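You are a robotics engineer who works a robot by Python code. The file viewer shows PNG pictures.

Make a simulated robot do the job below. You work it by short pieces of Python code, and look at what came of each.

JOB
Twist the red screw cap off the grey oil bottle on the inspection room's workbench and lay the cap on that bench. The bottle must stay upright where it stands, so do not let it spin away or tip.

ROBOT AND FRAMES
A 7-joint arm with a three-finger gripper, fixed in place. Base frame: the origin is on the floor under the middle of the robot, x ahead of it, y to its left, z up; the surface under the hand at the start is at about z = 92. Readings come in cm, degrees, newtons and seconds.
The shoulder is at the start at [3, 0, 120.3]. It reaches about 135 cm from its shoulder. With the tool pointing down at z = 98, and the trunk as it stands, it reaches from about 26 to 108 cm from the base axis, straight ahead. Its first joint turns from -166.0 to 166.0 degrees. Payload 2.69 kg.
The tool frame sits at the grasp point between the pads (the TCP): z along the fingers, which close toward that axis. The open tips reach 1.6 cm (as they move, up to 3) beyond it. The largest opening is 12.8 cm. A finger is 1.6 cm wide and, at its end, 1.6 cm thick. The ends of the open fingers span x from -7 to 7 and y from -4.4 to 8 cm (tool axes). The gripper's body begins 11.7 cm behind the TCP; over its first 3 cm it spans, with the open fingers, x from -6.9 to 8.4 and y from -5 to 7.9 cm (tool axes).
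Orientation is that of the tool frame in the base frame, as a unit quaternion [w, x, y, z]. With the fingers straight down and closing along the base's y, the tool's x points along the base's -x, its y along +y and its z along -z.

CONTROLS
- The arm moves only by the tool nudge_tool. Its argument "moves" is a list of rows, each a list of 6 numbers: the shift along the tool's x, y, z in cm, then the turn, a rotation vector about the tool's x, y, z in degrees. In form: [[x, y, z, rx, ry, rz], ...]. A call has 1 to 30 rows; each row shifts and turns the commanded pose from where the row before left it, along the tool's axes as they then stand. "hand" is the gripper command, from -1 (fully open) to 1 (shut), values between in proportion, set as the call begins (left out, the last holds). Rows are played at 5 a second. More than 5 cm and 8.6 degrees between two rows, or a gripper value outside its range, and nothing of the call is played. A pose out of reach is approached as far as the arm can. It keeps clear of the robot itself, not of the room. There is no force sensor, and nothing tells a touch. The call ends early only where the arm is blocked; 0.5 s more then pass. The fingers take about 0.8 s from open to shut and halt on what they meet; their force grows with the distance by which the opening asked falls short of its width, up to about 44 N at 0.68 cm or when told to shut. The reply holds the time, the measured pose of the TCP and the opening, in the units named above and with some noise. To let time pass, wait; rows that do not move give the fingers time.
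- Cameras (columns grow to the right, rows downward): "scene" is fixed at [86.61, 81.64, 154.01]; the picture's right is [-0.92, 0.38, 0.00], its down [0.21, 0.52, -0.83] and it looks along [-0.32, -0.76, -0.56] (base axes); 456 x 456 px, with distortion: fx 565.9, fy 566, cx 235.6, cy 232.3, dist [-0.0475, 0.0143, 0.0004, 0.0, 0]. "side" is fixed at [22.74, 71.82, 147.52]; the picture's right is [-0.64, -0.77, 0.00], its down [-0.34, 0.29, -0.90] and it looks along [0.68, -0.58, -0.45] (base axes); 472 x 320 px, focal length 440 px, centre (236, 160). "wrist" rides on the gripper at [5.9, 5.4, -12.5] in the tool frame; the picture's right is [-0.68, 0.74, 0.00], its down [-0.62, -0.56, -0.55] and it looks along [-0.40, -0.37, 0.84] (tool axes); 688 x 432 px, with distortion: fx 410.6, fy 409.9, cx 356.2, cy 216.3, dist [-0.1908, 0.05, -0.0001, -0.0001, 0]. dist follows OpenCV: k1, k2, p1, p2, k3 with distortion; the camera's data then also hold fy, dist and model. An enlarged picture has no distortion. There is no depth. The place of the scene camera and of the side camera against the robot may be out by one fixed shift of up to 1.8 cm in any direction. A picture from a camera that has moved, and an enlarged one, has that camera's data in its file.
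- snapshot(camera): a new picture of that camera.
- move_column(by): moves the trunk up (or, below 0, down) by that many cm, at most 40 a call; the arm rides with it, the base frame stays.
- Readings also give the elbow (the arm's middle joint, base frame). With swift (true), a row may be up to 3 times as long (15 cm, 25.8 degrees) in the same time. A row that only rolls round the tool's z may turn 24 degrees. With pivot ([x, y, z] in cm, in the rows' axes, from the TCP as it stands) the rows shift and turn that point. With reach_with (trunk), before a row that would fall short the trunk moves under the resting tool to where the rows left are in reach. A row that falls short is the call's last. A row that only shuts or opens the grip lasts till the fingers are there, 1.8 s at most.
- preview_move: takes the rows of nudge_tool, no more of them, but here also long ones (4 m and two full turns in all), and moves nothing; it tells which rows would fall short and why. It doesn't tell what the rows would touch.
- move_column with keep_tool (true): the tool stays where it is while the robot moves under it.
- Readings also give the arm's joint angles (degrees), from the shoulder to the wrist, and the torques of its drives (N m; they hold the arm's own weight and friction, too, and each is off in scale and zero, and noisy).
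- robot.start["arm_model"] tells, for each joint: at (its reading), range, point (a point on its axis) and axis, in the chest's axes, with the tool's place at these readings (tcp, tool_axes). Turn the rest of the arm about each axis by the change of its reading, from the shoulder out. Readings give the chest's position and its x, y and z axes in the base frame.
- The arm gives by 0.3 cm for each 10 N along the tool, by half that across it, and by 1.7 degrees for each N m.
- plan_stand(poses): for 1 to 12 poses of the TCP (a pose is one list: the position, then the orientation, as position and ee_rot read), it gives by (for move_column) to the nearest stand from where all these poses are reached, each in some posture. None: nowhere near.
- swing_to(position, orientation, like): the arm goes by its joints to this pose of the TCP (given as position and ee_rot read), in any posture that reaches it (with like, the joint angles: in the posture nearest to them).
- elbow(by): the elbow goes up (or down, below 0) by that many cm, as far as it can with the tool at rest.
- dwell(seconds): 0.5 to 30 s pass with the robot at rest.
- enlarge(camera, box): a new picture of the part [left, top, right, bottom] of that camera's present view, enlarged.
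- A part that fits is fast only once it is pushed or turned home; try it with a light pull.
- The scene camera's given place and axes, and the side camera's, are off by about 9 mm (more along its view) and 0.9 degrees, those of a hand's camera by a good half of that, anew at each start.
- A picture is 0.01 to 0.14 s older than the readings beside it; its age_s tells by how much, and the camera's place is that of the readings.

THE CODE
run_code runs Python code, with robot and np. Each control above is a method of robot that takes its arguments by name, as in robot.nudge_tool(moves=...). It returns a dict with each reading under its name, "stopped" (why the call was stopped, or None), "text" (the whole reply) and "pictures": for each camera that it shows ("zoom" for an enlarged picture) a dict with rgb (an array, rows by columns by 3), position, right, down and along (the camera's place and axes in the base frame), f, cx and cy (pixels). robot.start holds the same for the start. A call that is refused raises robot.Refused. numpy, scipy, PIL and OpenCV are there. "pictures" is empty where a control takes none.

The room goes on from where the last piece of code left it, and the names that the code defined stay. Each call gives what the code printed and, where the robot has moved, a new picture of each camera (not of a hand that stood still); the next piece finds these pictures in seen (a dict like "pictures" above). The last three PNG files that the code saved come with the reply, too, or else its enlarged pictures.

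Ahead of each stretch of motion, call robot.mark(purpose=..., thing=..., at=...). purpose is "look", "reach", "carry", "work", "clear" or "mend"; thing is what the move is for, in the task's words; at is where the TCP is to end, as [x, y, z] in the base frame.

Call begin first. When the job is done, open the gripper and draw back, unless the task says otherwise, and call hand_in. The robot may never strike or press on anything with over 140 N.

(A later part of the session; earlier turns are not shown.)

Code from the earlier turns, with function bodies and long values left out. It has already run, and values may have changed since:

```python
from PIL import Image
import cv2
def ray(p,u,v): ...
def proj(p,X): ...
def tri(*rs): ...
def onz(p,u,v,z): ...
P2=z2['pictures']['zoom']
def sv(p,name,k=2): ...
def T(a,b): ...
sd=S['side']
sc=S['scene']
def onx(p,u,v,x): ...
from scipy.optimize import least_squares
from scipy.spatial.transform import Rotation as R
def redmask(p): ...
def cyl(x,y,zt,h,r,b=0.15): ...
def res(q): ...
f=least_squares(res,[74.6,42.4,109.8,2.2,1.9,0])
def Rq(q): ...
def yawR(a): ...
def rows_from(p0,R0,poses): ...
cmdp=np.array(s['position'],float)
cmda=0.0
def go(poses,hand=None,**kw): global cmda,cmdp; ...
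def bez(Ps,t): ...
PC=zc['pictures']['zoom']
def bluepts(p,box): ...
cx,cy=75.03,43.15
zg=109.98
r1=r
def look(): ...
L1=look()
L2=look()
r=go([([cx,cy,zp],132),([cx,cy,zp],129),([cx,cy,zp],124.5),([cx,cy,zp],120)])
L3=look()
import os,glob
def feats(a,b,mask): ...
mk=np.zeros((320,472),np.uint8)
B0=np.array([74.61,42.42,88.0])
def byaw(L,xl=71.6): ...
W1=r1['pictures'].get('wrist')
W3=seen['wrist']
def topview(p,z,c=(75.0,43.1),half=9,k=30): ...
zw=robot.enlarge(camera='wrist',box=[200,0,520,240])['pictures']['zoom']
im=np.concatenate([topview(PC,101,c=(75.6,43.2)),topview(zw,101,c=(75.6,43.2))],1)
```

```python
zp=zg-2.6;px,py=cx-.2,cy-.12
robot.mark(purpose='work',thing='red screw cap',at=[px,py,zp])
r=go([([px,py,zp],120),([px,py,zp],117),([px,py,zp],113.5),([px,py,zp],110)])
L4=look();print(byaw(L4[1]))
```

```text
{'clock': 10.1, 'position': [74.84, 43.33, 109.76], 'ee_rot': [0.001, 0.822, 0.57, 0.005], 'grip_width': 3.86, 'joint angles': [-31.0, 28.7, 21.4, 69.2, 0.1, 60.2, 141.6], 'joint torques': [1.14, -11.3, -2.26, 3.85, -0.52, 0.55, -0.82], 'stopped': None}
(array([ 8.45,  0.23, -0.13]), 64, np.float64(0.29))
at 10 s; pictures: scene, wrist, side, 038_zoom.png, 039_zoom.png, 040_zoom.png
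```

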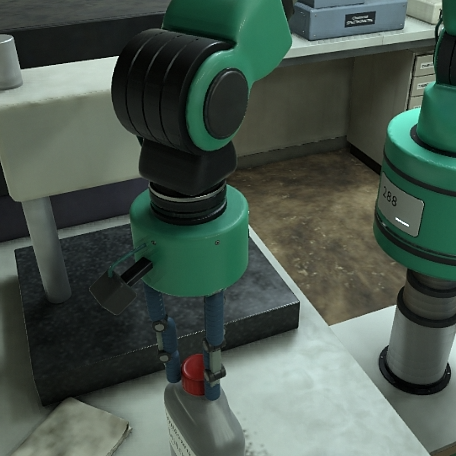

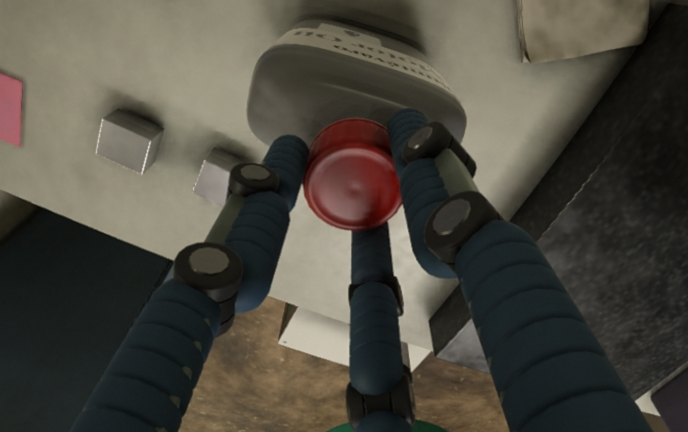

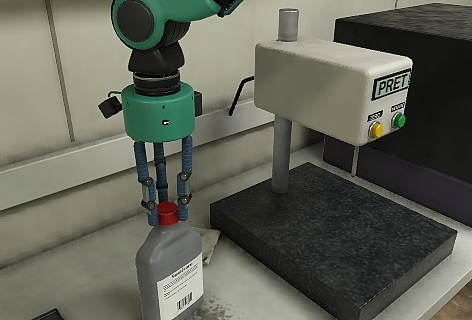

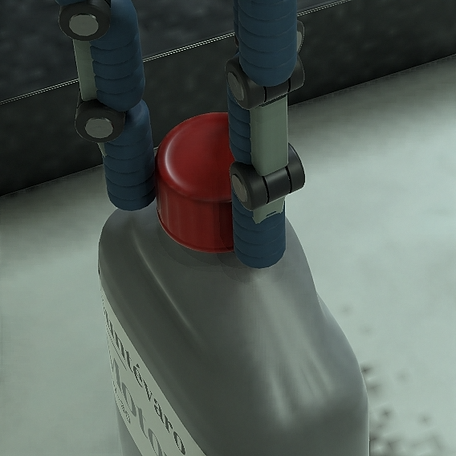

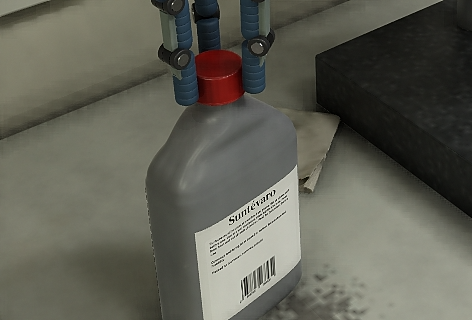

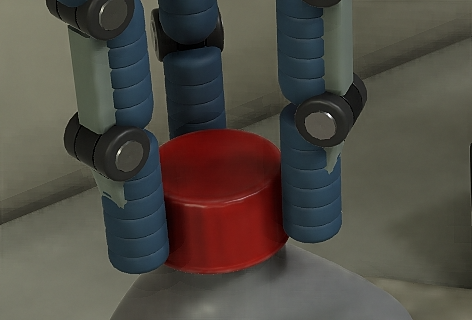

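```python
zw2=robot.enlarge(camera='wrist',box=[200,0,520,240])['pictures']['zoom']
im=np.concatenate([topview(zw,101,c=(75.6,43.2)),topview(zw2,101,c=(75.6,43.2))],1)
Image.fromarray(np.clip(im*1.6,0,255).astype(np.uint8)).save('c.png')
def crop(p): 
    a=p['rgb'][215:425,235:430].astype(float)
    return np.clip((a/110)**0.9*255,0,255).astype(np.uint8)
im=np.concatenate([crop(zw),crop(zw2)],1)
Image.fromarray(im).resize((1560,840),Image.BICUBIC).save('f.png')
```

```text
at 10 s; pictures: c.png, f.png
```

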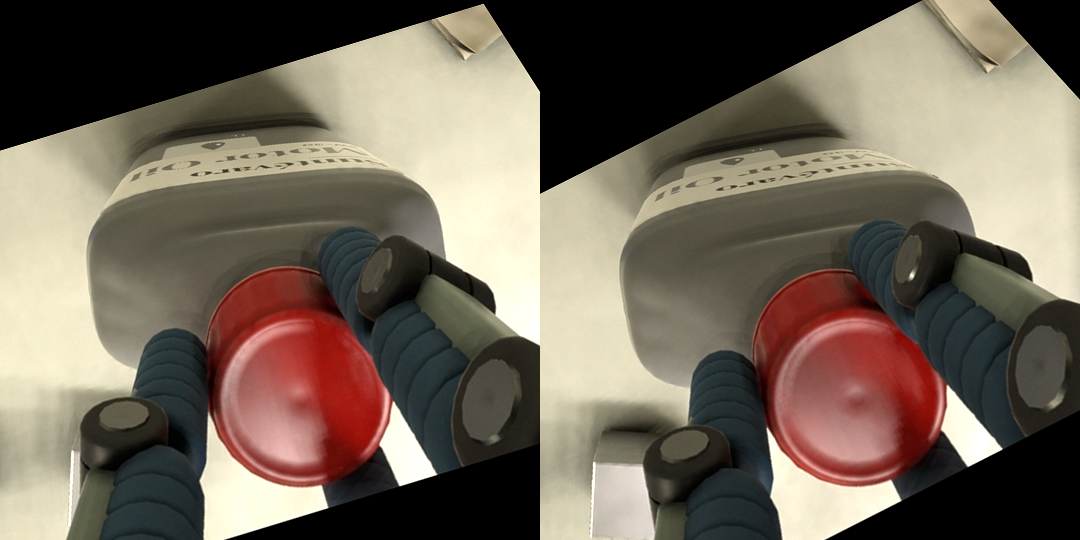

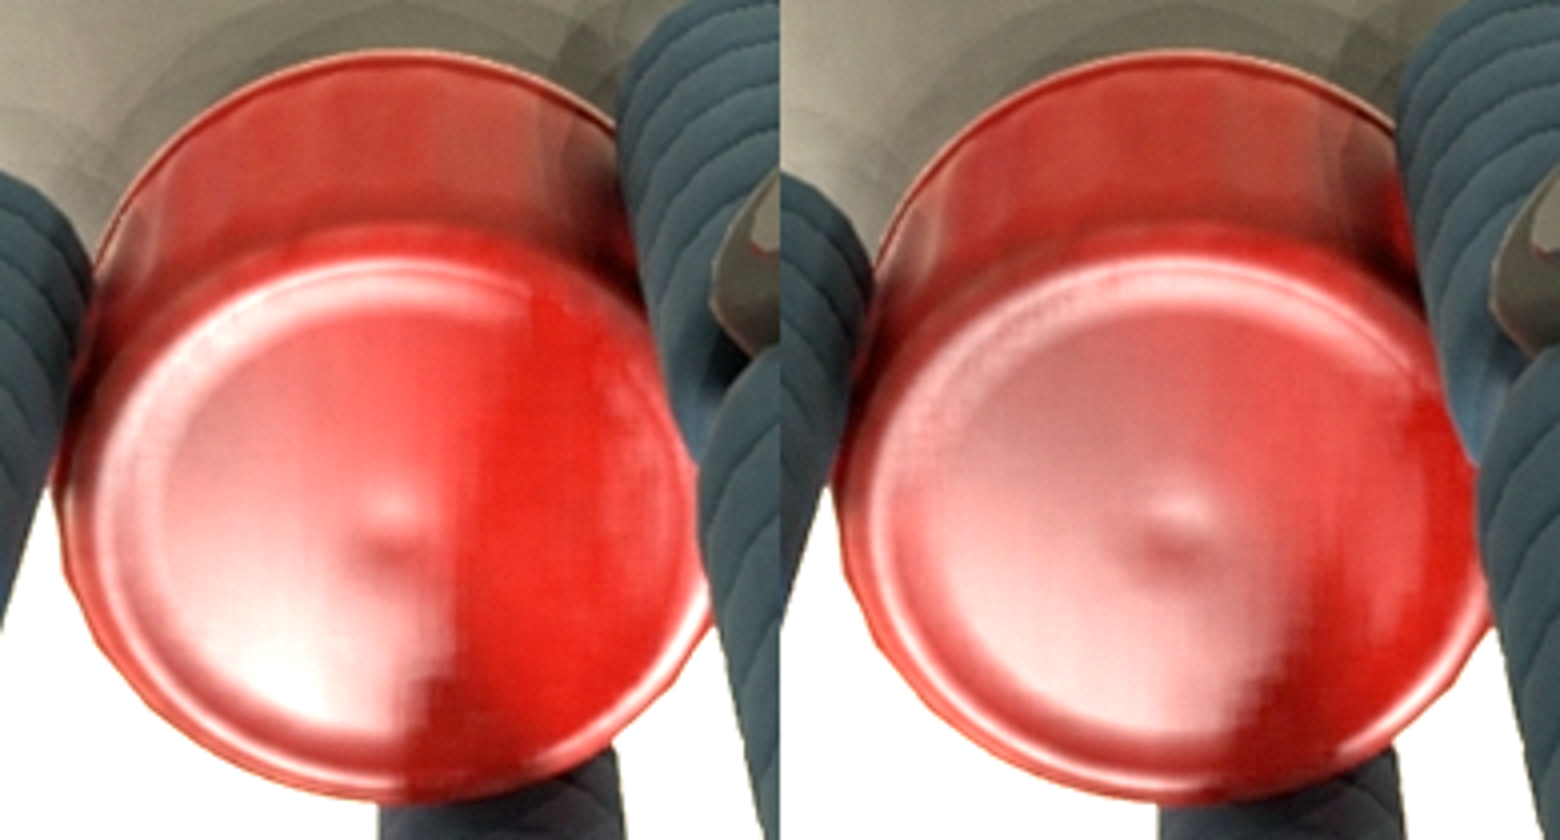

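```python
zp=zg-3.4
robot.mark(purpose='work',thing='red screw cap',at=[px,py,zp])
r=go([([px,py,zp],110),([px,py,zp],110),([px,py,zp],106),([px,py,zp],102),([px,py,zp],98)])
L5=look();print(byaw(L5[1]))
```

```text
{'clock': 11.4, 'position': [74.89, 43.32, 109.76], 'ee_rot': [-0.001, 0.758, 0.653, 0.008], 'grip_width': 3.86, 'joint angles': [-30.9, 28.7, 21.4, 69.1, 0.2, 60.1, 129.3], 'joint torques': [1.2, -0.77, 5.95, 8.22, -0.28, 0.18, -0.62], 'stopped': None}
(array([ 8.41,  0.22, -0.11]), 67, np.float64(0.25))
at 11 s; pictures: scene, wrist, side, 044_zoom.png, 045_zoom.png, 046_zoom.png
```

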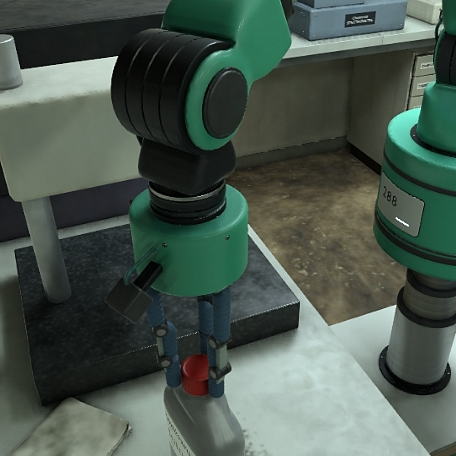

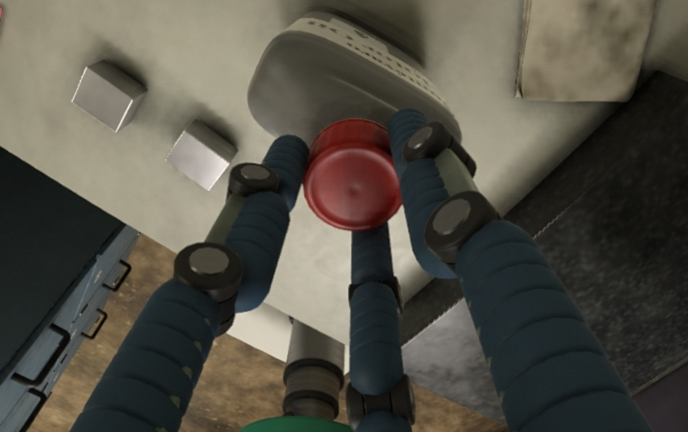

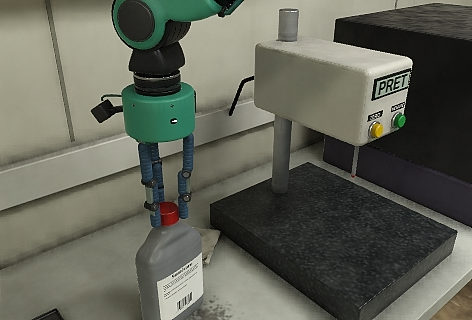

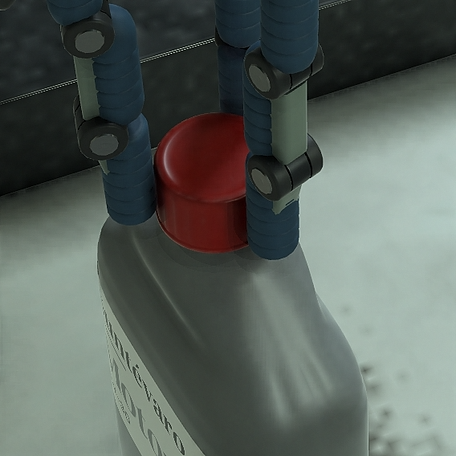

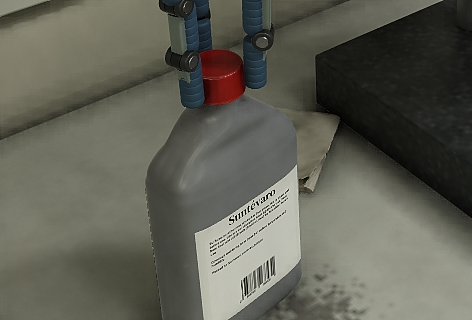

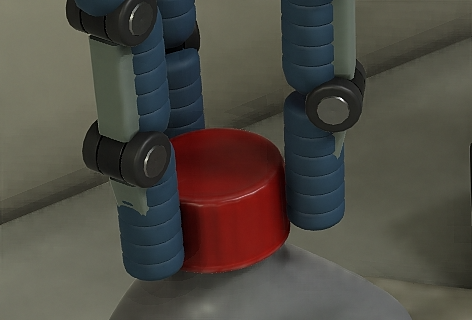

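```python
poses=[]
for i in range(1,11):
    t=max(0,(i-4)/6)
    poses.append(([px+.1*t,py+.1*t,zp+t*2.2],98-8.5*i))
robot.mark(purpose='work',thing='red screw cap',at=list(poses[-1][0]))
r=go(poses)
L6=look();print(byaw(L6[1]))
```

```text
{'clock': 13.9, 'position': [74.88, 43.29, 109.97], 'ee_rot': [0.003, 0.112, 0.994, 0.007], 'grip_width': 3.86, 'joint angles': [-30.8, 28.3, 21.6, 69.4, 0.6, 60.1, 43.5], 'joint torques': [1.01, -30.11, -22.36, -7.81, -0.12, 0.77, -0.72], 'stopped': None}
(array([ 8.9 ,  0.21, -0.17]), 62, np.float64(0.3))
at 14 s; pictures: scene, wrist, side, 049_zoom.png, 050_zoom.png, 051_zoom.png
```

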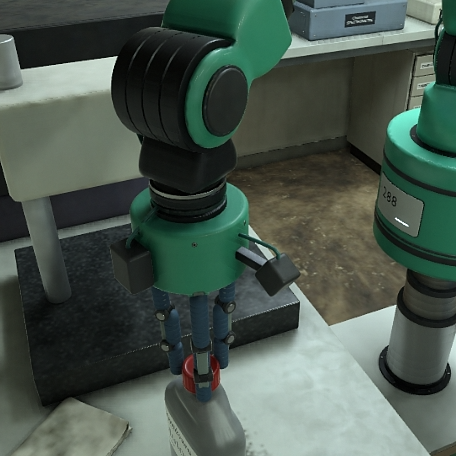

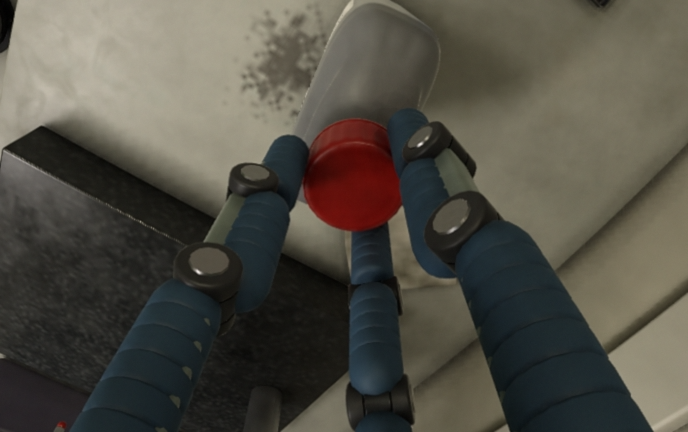

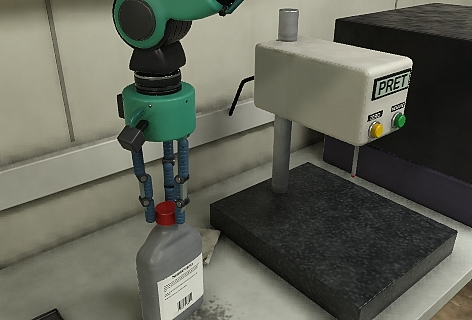

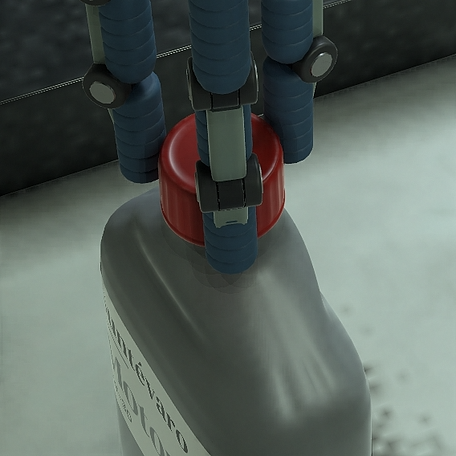

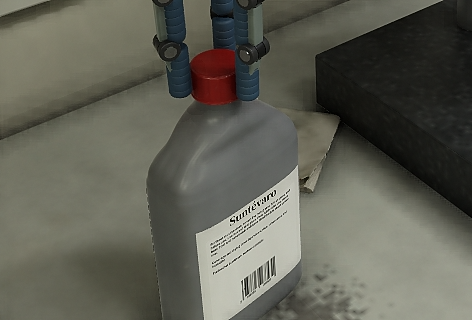

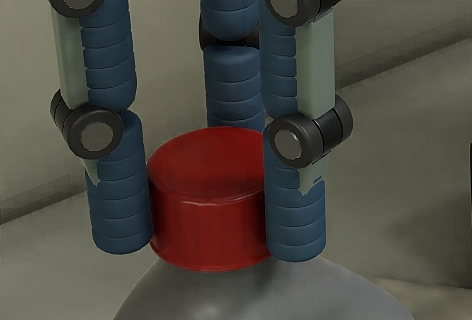

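```python
p0=cmdp.copy();a0=cmda
pe=np.array([cx-.02,cy-.02,zg-0.3])
poses=[(p0+(pe-p0)*i/6,a0-8.5*i) for i in range(1,7)]
a=a0-51
for d in [13,17,18,18,18,18,18,17,13,7]:
    a-=d;poses.append((pe,a))
print(a)
robot.mark(purpose='work',thing='red screw cap',at=list(pe))
r=go(poses)
L7=look();print(byaw(L7[1]))
```

```text
-195.0
{'clock': 17.6, 'position': [75.0, 43.19, 110.25], 'ee_rot': [-0.001, 0.992, 0.129, 0.002], 'grip_width': 3.86, 'joint angles': [-30.9, 28.3, 21.6, 69.1, 0.0, 60.8, -164.0], 'joint torques': [1.41, -39.55, -31.74, -13.93, -0.37, 0.35, -0.36], 'stopped': None}
(array([ 9.26,  0.19, -0.15]), 57, np.float64(0.34))
at 18 s; pictures: scene, wrist, side, 054_zoom.png, 055_zoom.png, 056_zoom.png
```

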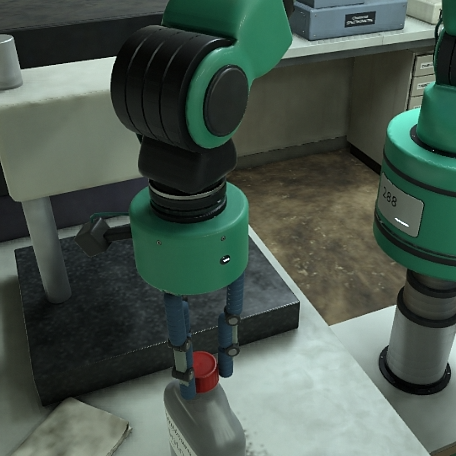

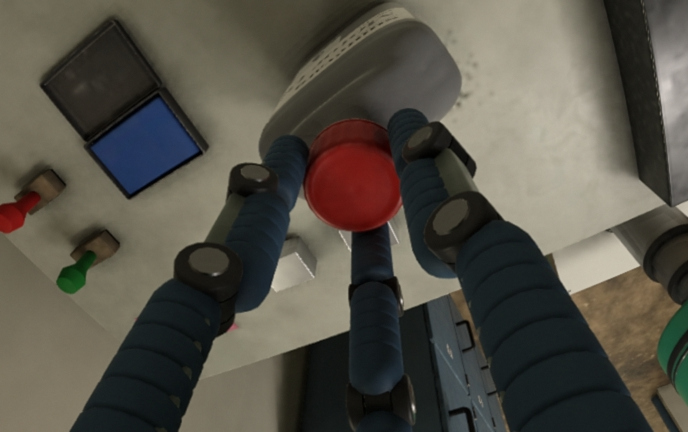

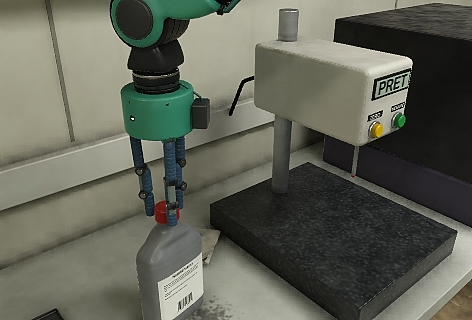

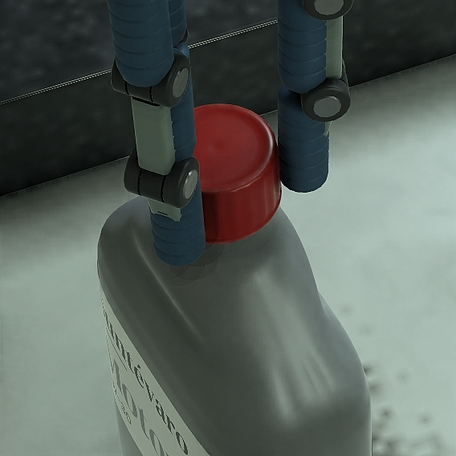

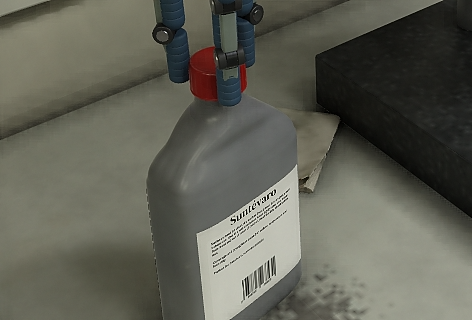

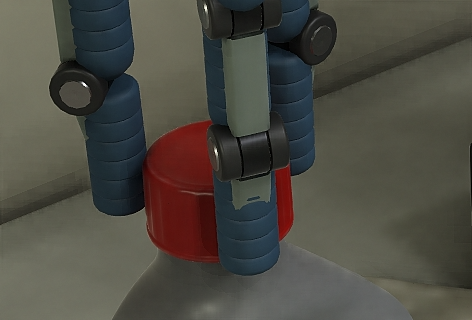

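```python
pt=np.array([cx,cy,zg+0.95])
robot.mark(purpose='work',thing='red screw cap',at=list(pt))
r=go([(pt-[0,0,.5],cmda),(pt,cmda)])
L8=look();print(byaw(L8[1]))
```

```text
{'clock': 18.9, 'position': [74.85, 43.02, 110.96], 'ee_rot': [-0.001, 0.991, 0.131, 0.0], 'grip_width': 3.86, 'joint angles': [-30.9, 28.2, 21.2, 68.9, 0.1, 61.7, -164.2], 'joint torques': [1.76, -45.25, -36.69, -15.56, 0.05, 0.27, -0.53], 'stopped': None}
(array([ 9.29,  0.18, -0.14]), 55, np.float64(0.31))
at 19 s; pictures: scene, wrist, side, 059_zoom.png, 060_zoom.png, 061_zoom.png
```

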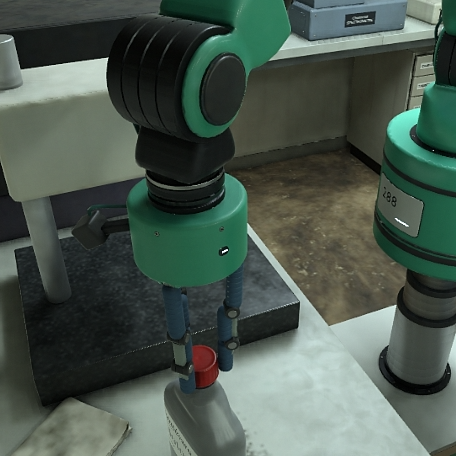

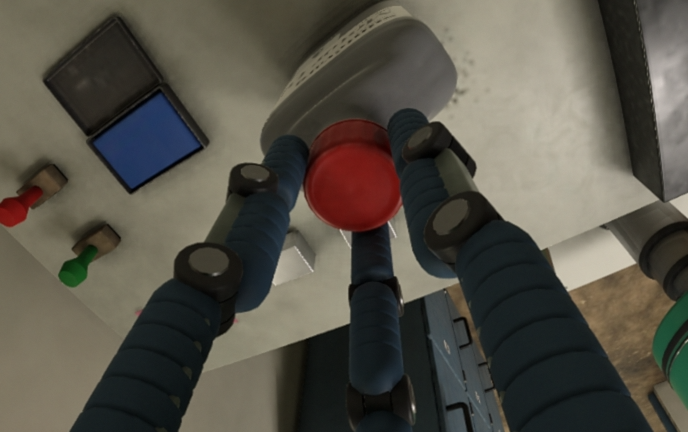

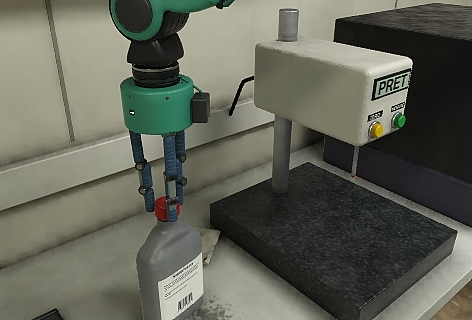

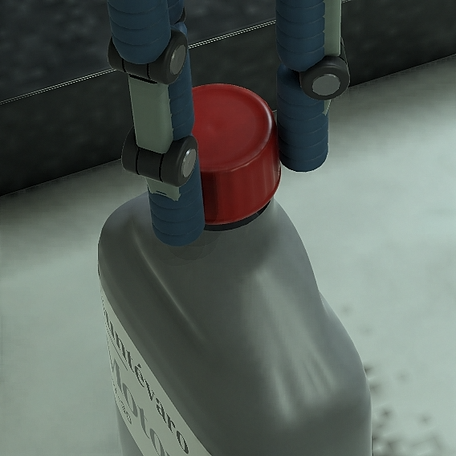

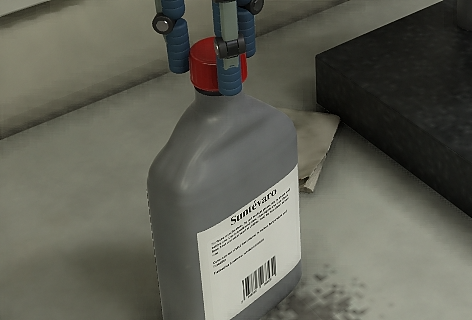

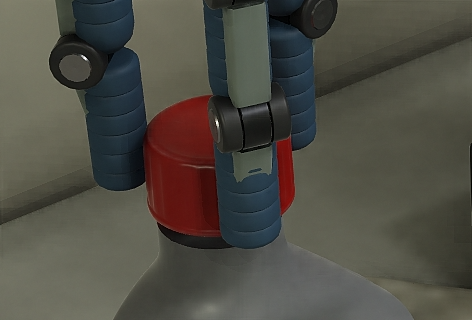

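```python
za=robot.enlarge(camera='scene',box=[255,270,335,350])['pictures']['zoom']
zb=robot.enlarge(camera='side',box=[392,205,472,285])['pictures']['zoom']
def bench(p,z,k=12):
    xs=np.arange(100,42,-1/k);ys=np.arange(66,16,-1/k)
    yy,xx=np.meshgrid(ys,xs)
    X=np.stack([xx.ravel(),yy.ravel(),np.full(xx.size,z)],1)
    uv=proj(p,X).astype(np.float32).reshape(xx.shape+(2,))
    return cv2.remap(p['rgb'],uv[...,0],uv[...,1],cv2.INTER_CUBIC)
im=np.concatenate([bench(seen['scene'],88.1),bench(seen['side'],88.1),bench(seen['wrist'],87)],1)
Image.fromarray(im).save('g.png');Image.fromarray(za['rgb']).save('h.png');Image.fromarray(zb['rgb']).save('i.png')
print(proj(sc,[57,34,88]),proj(sd,[57,34,88]))
```

```text
[[297.77424065 392.09792535]] [[278.08054446 348.25062207]]
at 19 s; pictures: g.png, h.png, i.png
```

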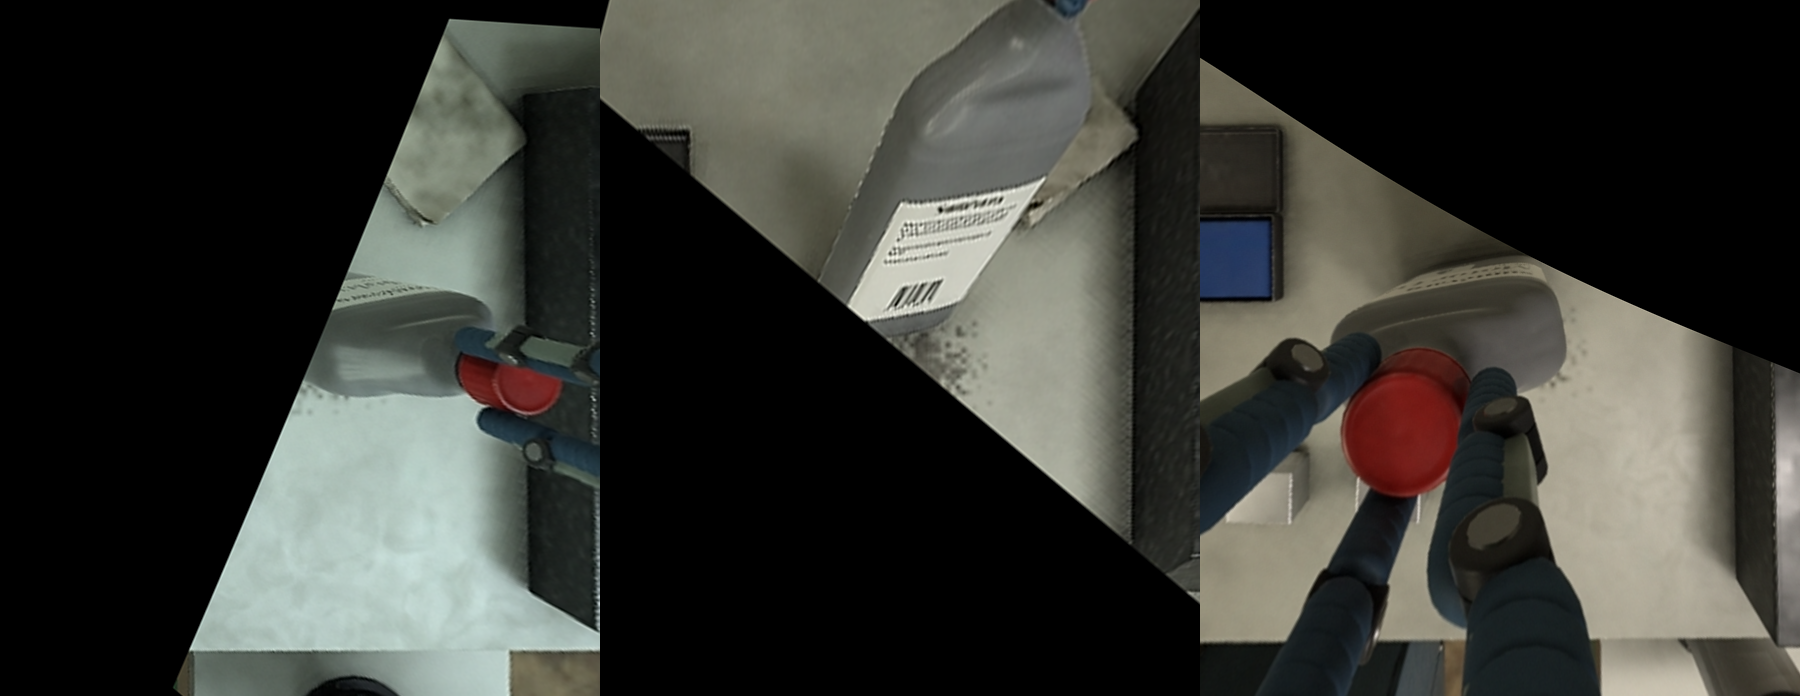

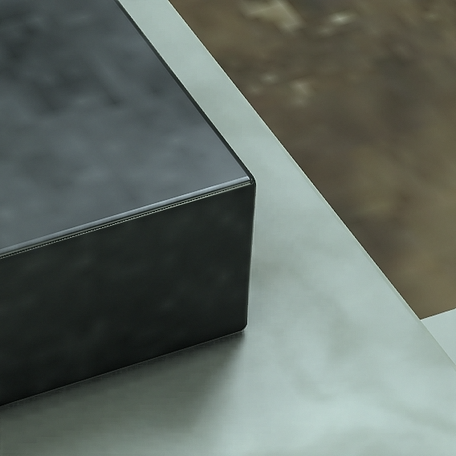

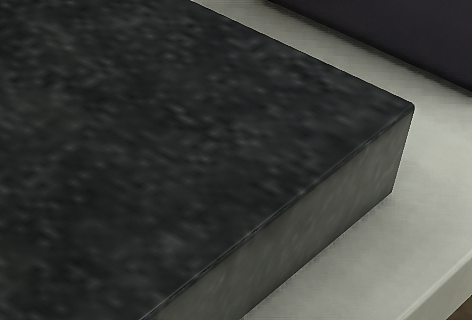

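```python
def zat(p,u,v,xy):
    o,d=ray(p,u,v);t=(np.array(xy)-o[:2])@d[:2]/(d[:2]@d[:2]);return (o+t*d)[2]
th1=zat(za,254,183,[50.8,21.73])-zat(za,246,331,[50.8,21.73]);th2=zat(zb,414,106,[50.71,-11.55])-zat(zb,393,192,[50.71,-11.55])
print(th1,th2)
zb_cam=93.6-0.23-(th1+th2)/2
zt=zg-(f.x[2]-f.x[3]-zb_cam);print('touch z',zt)
assert 89.5<zt<91.3
spot=np.array([57.0,35.0,zt+1.0])
p0=cmdp.copy();a0=cmda
poses=[(p0+[0,0,1.2],a0),(p0+[0,0,2.8],a0)]
q0=p0+[0,0,2.8]
N=13;w=np.ones(N);w[0]=.7;w[-1]=.35;w[-2]=.7;ts=np.cumsum(w)/w.sum()
for t in ts:
    poses.append((bez([q0,q0+[-2,-1,6],[57,35,116],[57,35,104],spot],t),a0+60*t))
for p,a in poses: print(np.round(p,1),round(a))
robot.mark(purpose='carry',thing='red screw cap',at=[57.0,35.0,float(zt)])
r=go(poses)
zz=robot.enlarge(camera='scene',box=[255,335,345,425])
```

```text
5.7209665424518334 5.519210802838401
touch z 90.09141590820184
[ 75.   43.2 112.1] -195
[ 75.   43.2 113.7] -195
[ 74.3  42.8 115. ] -191
[ 72.5  42.  116. ] -186
[ 70.1  40.9 116.2] -181
[ 67.5  39.7 115.7] -176
[ 64.9  38.5 114.5] -171
[ 62.5  37.5 112.6] -166
[ 60.5  36.6 110.1] -161
[ 59.   35.9 107.1] -156
[ 57.9  35.4 103.6] -151
[57.3 35.1 99.8] -145
[57.  35.  95.6] -140
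[57.  35.  92.6] -137
[57.  35.  91.1] -135
{'clock': 22.4, 'position': [56.82, 34.85, 90.96], 'ee_rot': [0.002, 0.925, -0.38, 0.0], 'grip_width': 3.86, 'joint angles': [-32.9, 16.4, 37.7, 92.9, -0.1, 33.2, -102.3], 'joint torques': [-0.28, -36.26, -31.88, -11.67, 0.28, 0.15, -0.5], 'stopped': None}
at 22 s; pictures: scene, wrist, side, 066_zoom.png
```

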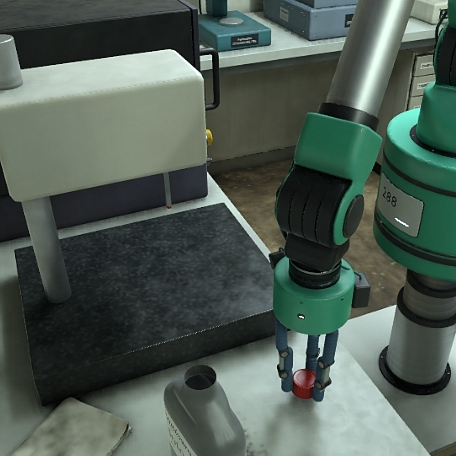

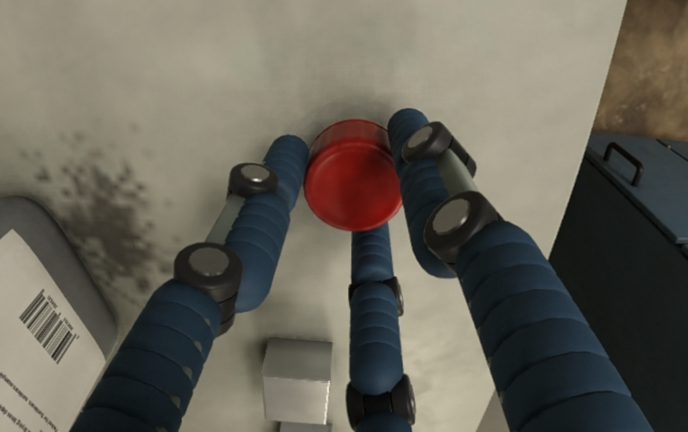

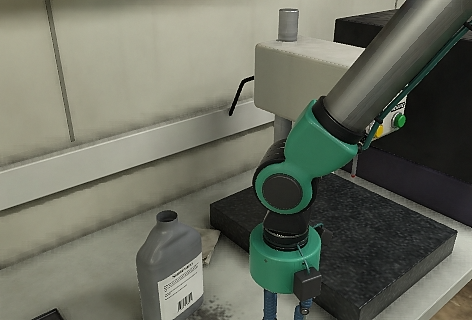

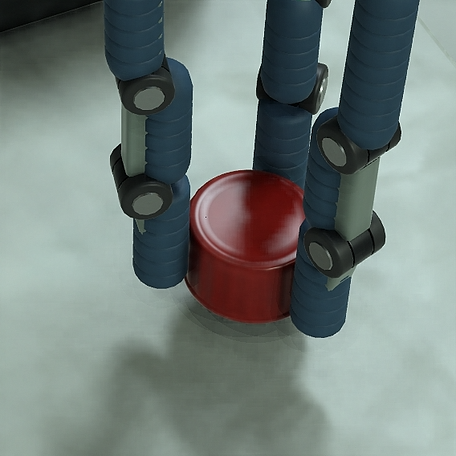

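```python
pd=np.array([57,35,zt-0.15])
r=go([(pd+[0,0,.45],cmda),(pd,cmda)])
zz=robot.enlarge(camera='scene',box=[255,335,345,425])
```

```text
{'clock': 23.1, 'position': [56.9, 34.88, 89.91], 'ee_rot': [0.001, 0.925, -0.38, 0.0], 'grip_width': 3.86, 'joint angles': [-32.9, 17.3, 38.0, 92.5, -0.1, 32.4, -102.4], 'joint torques': [0.52, -37.26, -32.02, -10.24, 0.53, 0.28, -0.55], 'stopped': None}
at 23 s; pictures: scene, wrist, side, 069_zoom.png
```

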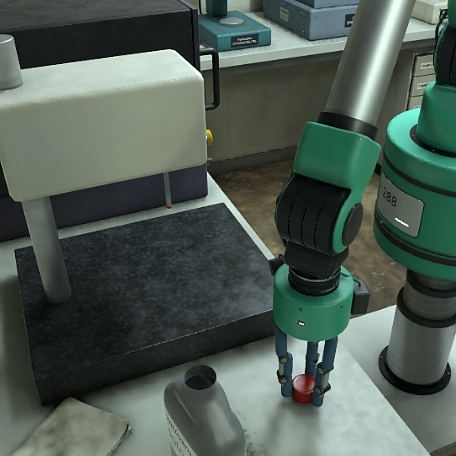

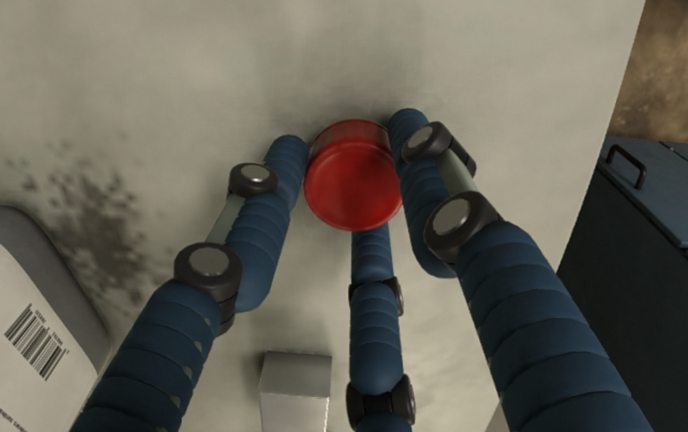

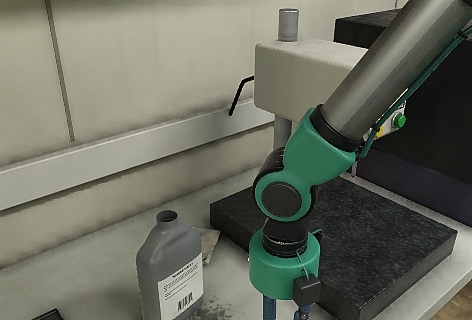

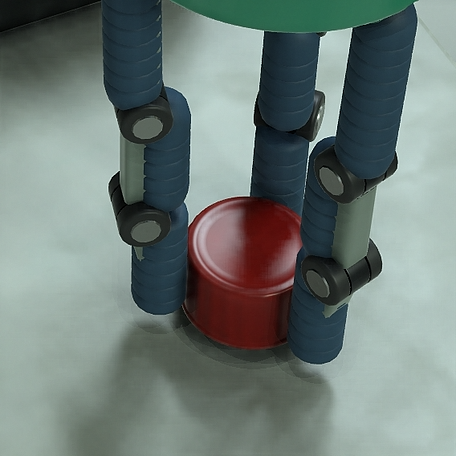

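```python
pd=pd-[0,0,.4]
r=go([(pd,cmda)])
zz=robot.enlarge(camera='scene',box=[255,335,345,425])
```

```text
{'clock': 23.6, 'position': [56.98, 34.94, 89.39], 'ee_rot': [0.002, 0.925, -0.38, 0.0], 'grip_width': 3.86, 'joint angles': [-32.9, 17.6, 38.2, 92.4, -0.1, 32.1, -102.3], 'joint torques': [-0.41, -36.64, -31.23, -10.66, 0.49, 0.09, -0.68], 'stopped': None}
at 24 s; pictures: scene, wrist, side, 072_zoom.png
```

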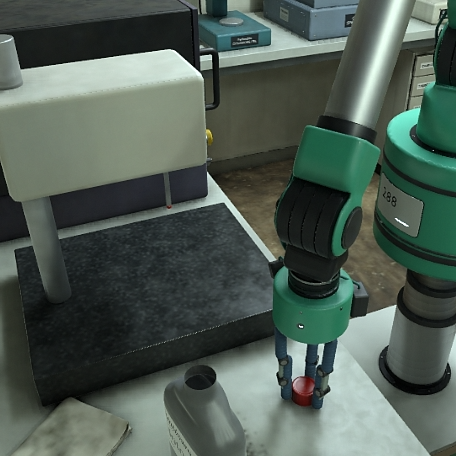

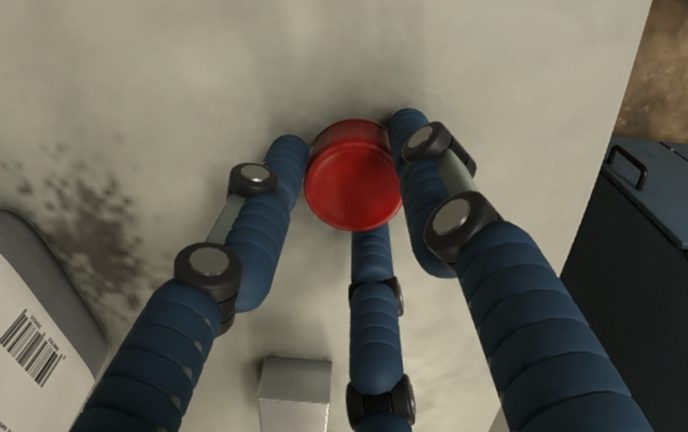

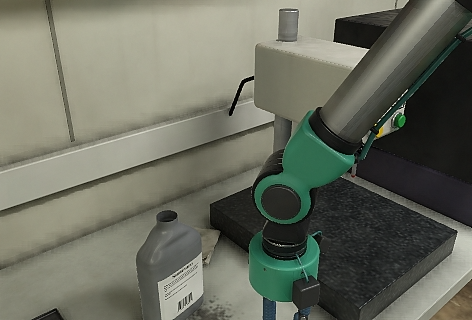

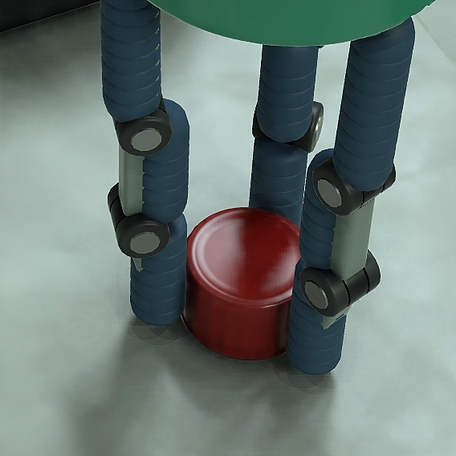

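```python
pd=pd-[0,0,.2]
r=go([(pd,cmda)])
up=pd+[-1,0,22]
robot.mark(purpose='clear',thing='red screw cap',at=[float(v) for v in up])
r=go([(pd,cmda)]*4+[(pd+[0,0,1.5],cmda),(pd+[0,0,5],cmda),(pd+[-.2,0,9.5],cmda),(pd+[-.5,0,14],cmda),(pd+[-.8,0,18],cmda),(pd+[-1,0,20.8],cmda),(up,cmda)],hand=-1.0)
za=robot.enlarge(camera='scene',box=[150,280,350,456])
zb=robot.enlarge(camera='side',box=[105,180,245,320])
print(byaw(zb['pictures']['zoom']))
```

```text
{'clock': 24.2, 'position': [56.98, 35.04, 89.37], 'ee_rot': [0.003, 0.925, -0.38, 0.001], 'grip_width': 3.86, 'joint angles': [-33.0, 17.6, 38.2, 92.4, -0.3, 32.1, -102.1], 'joint torques': [1.71, -34.12, -31.08, -10.92, 0.37, -0.09, -0.64], 'stopped': None}
{'clock': 27.9, 'position': [55.82, 34.86, 111.29], 'ee_rot': [0.001, 0.925, -0.381, -0.001], 'grip_width': 12.78, 'joint angles': [-33.4, 4.3, 29.4, 95.7, 0.1, 50.6, -101.9], 'joint torques': [0.36, -30.96, -31.89, -14.9, 0.68, 0.26, -0.53], 'stopped': None}
(array([ 9.08,  0.17, -0.15]), 57, np.float64(0.38))
at 28 s; pictures: scene, wrist, side, 076_zoom.png, 077_zoom.png
```

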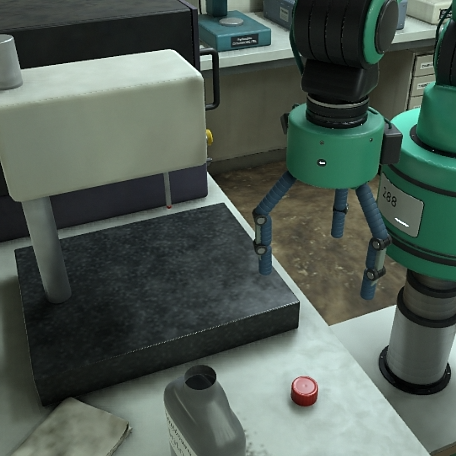

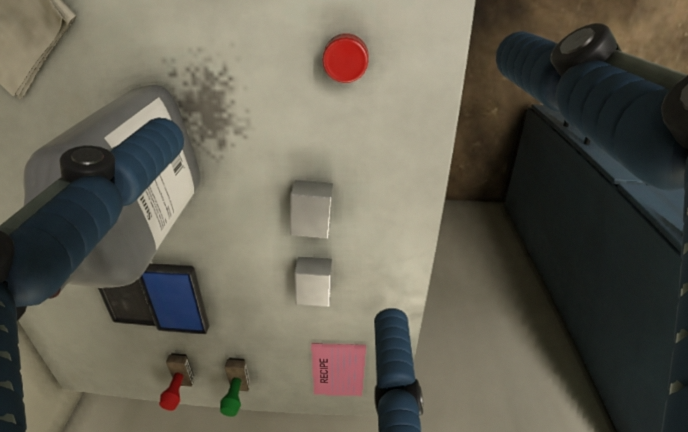

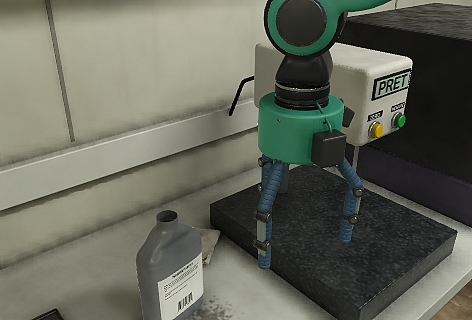

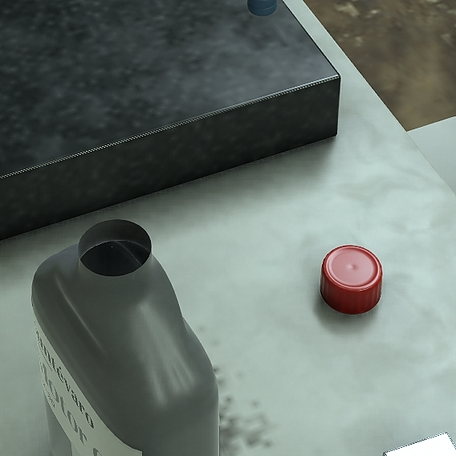

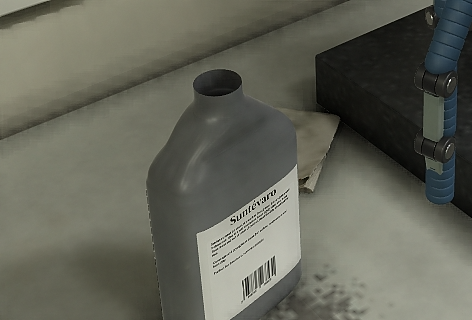

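Request:
hand_in()

```text
Handed in.
```

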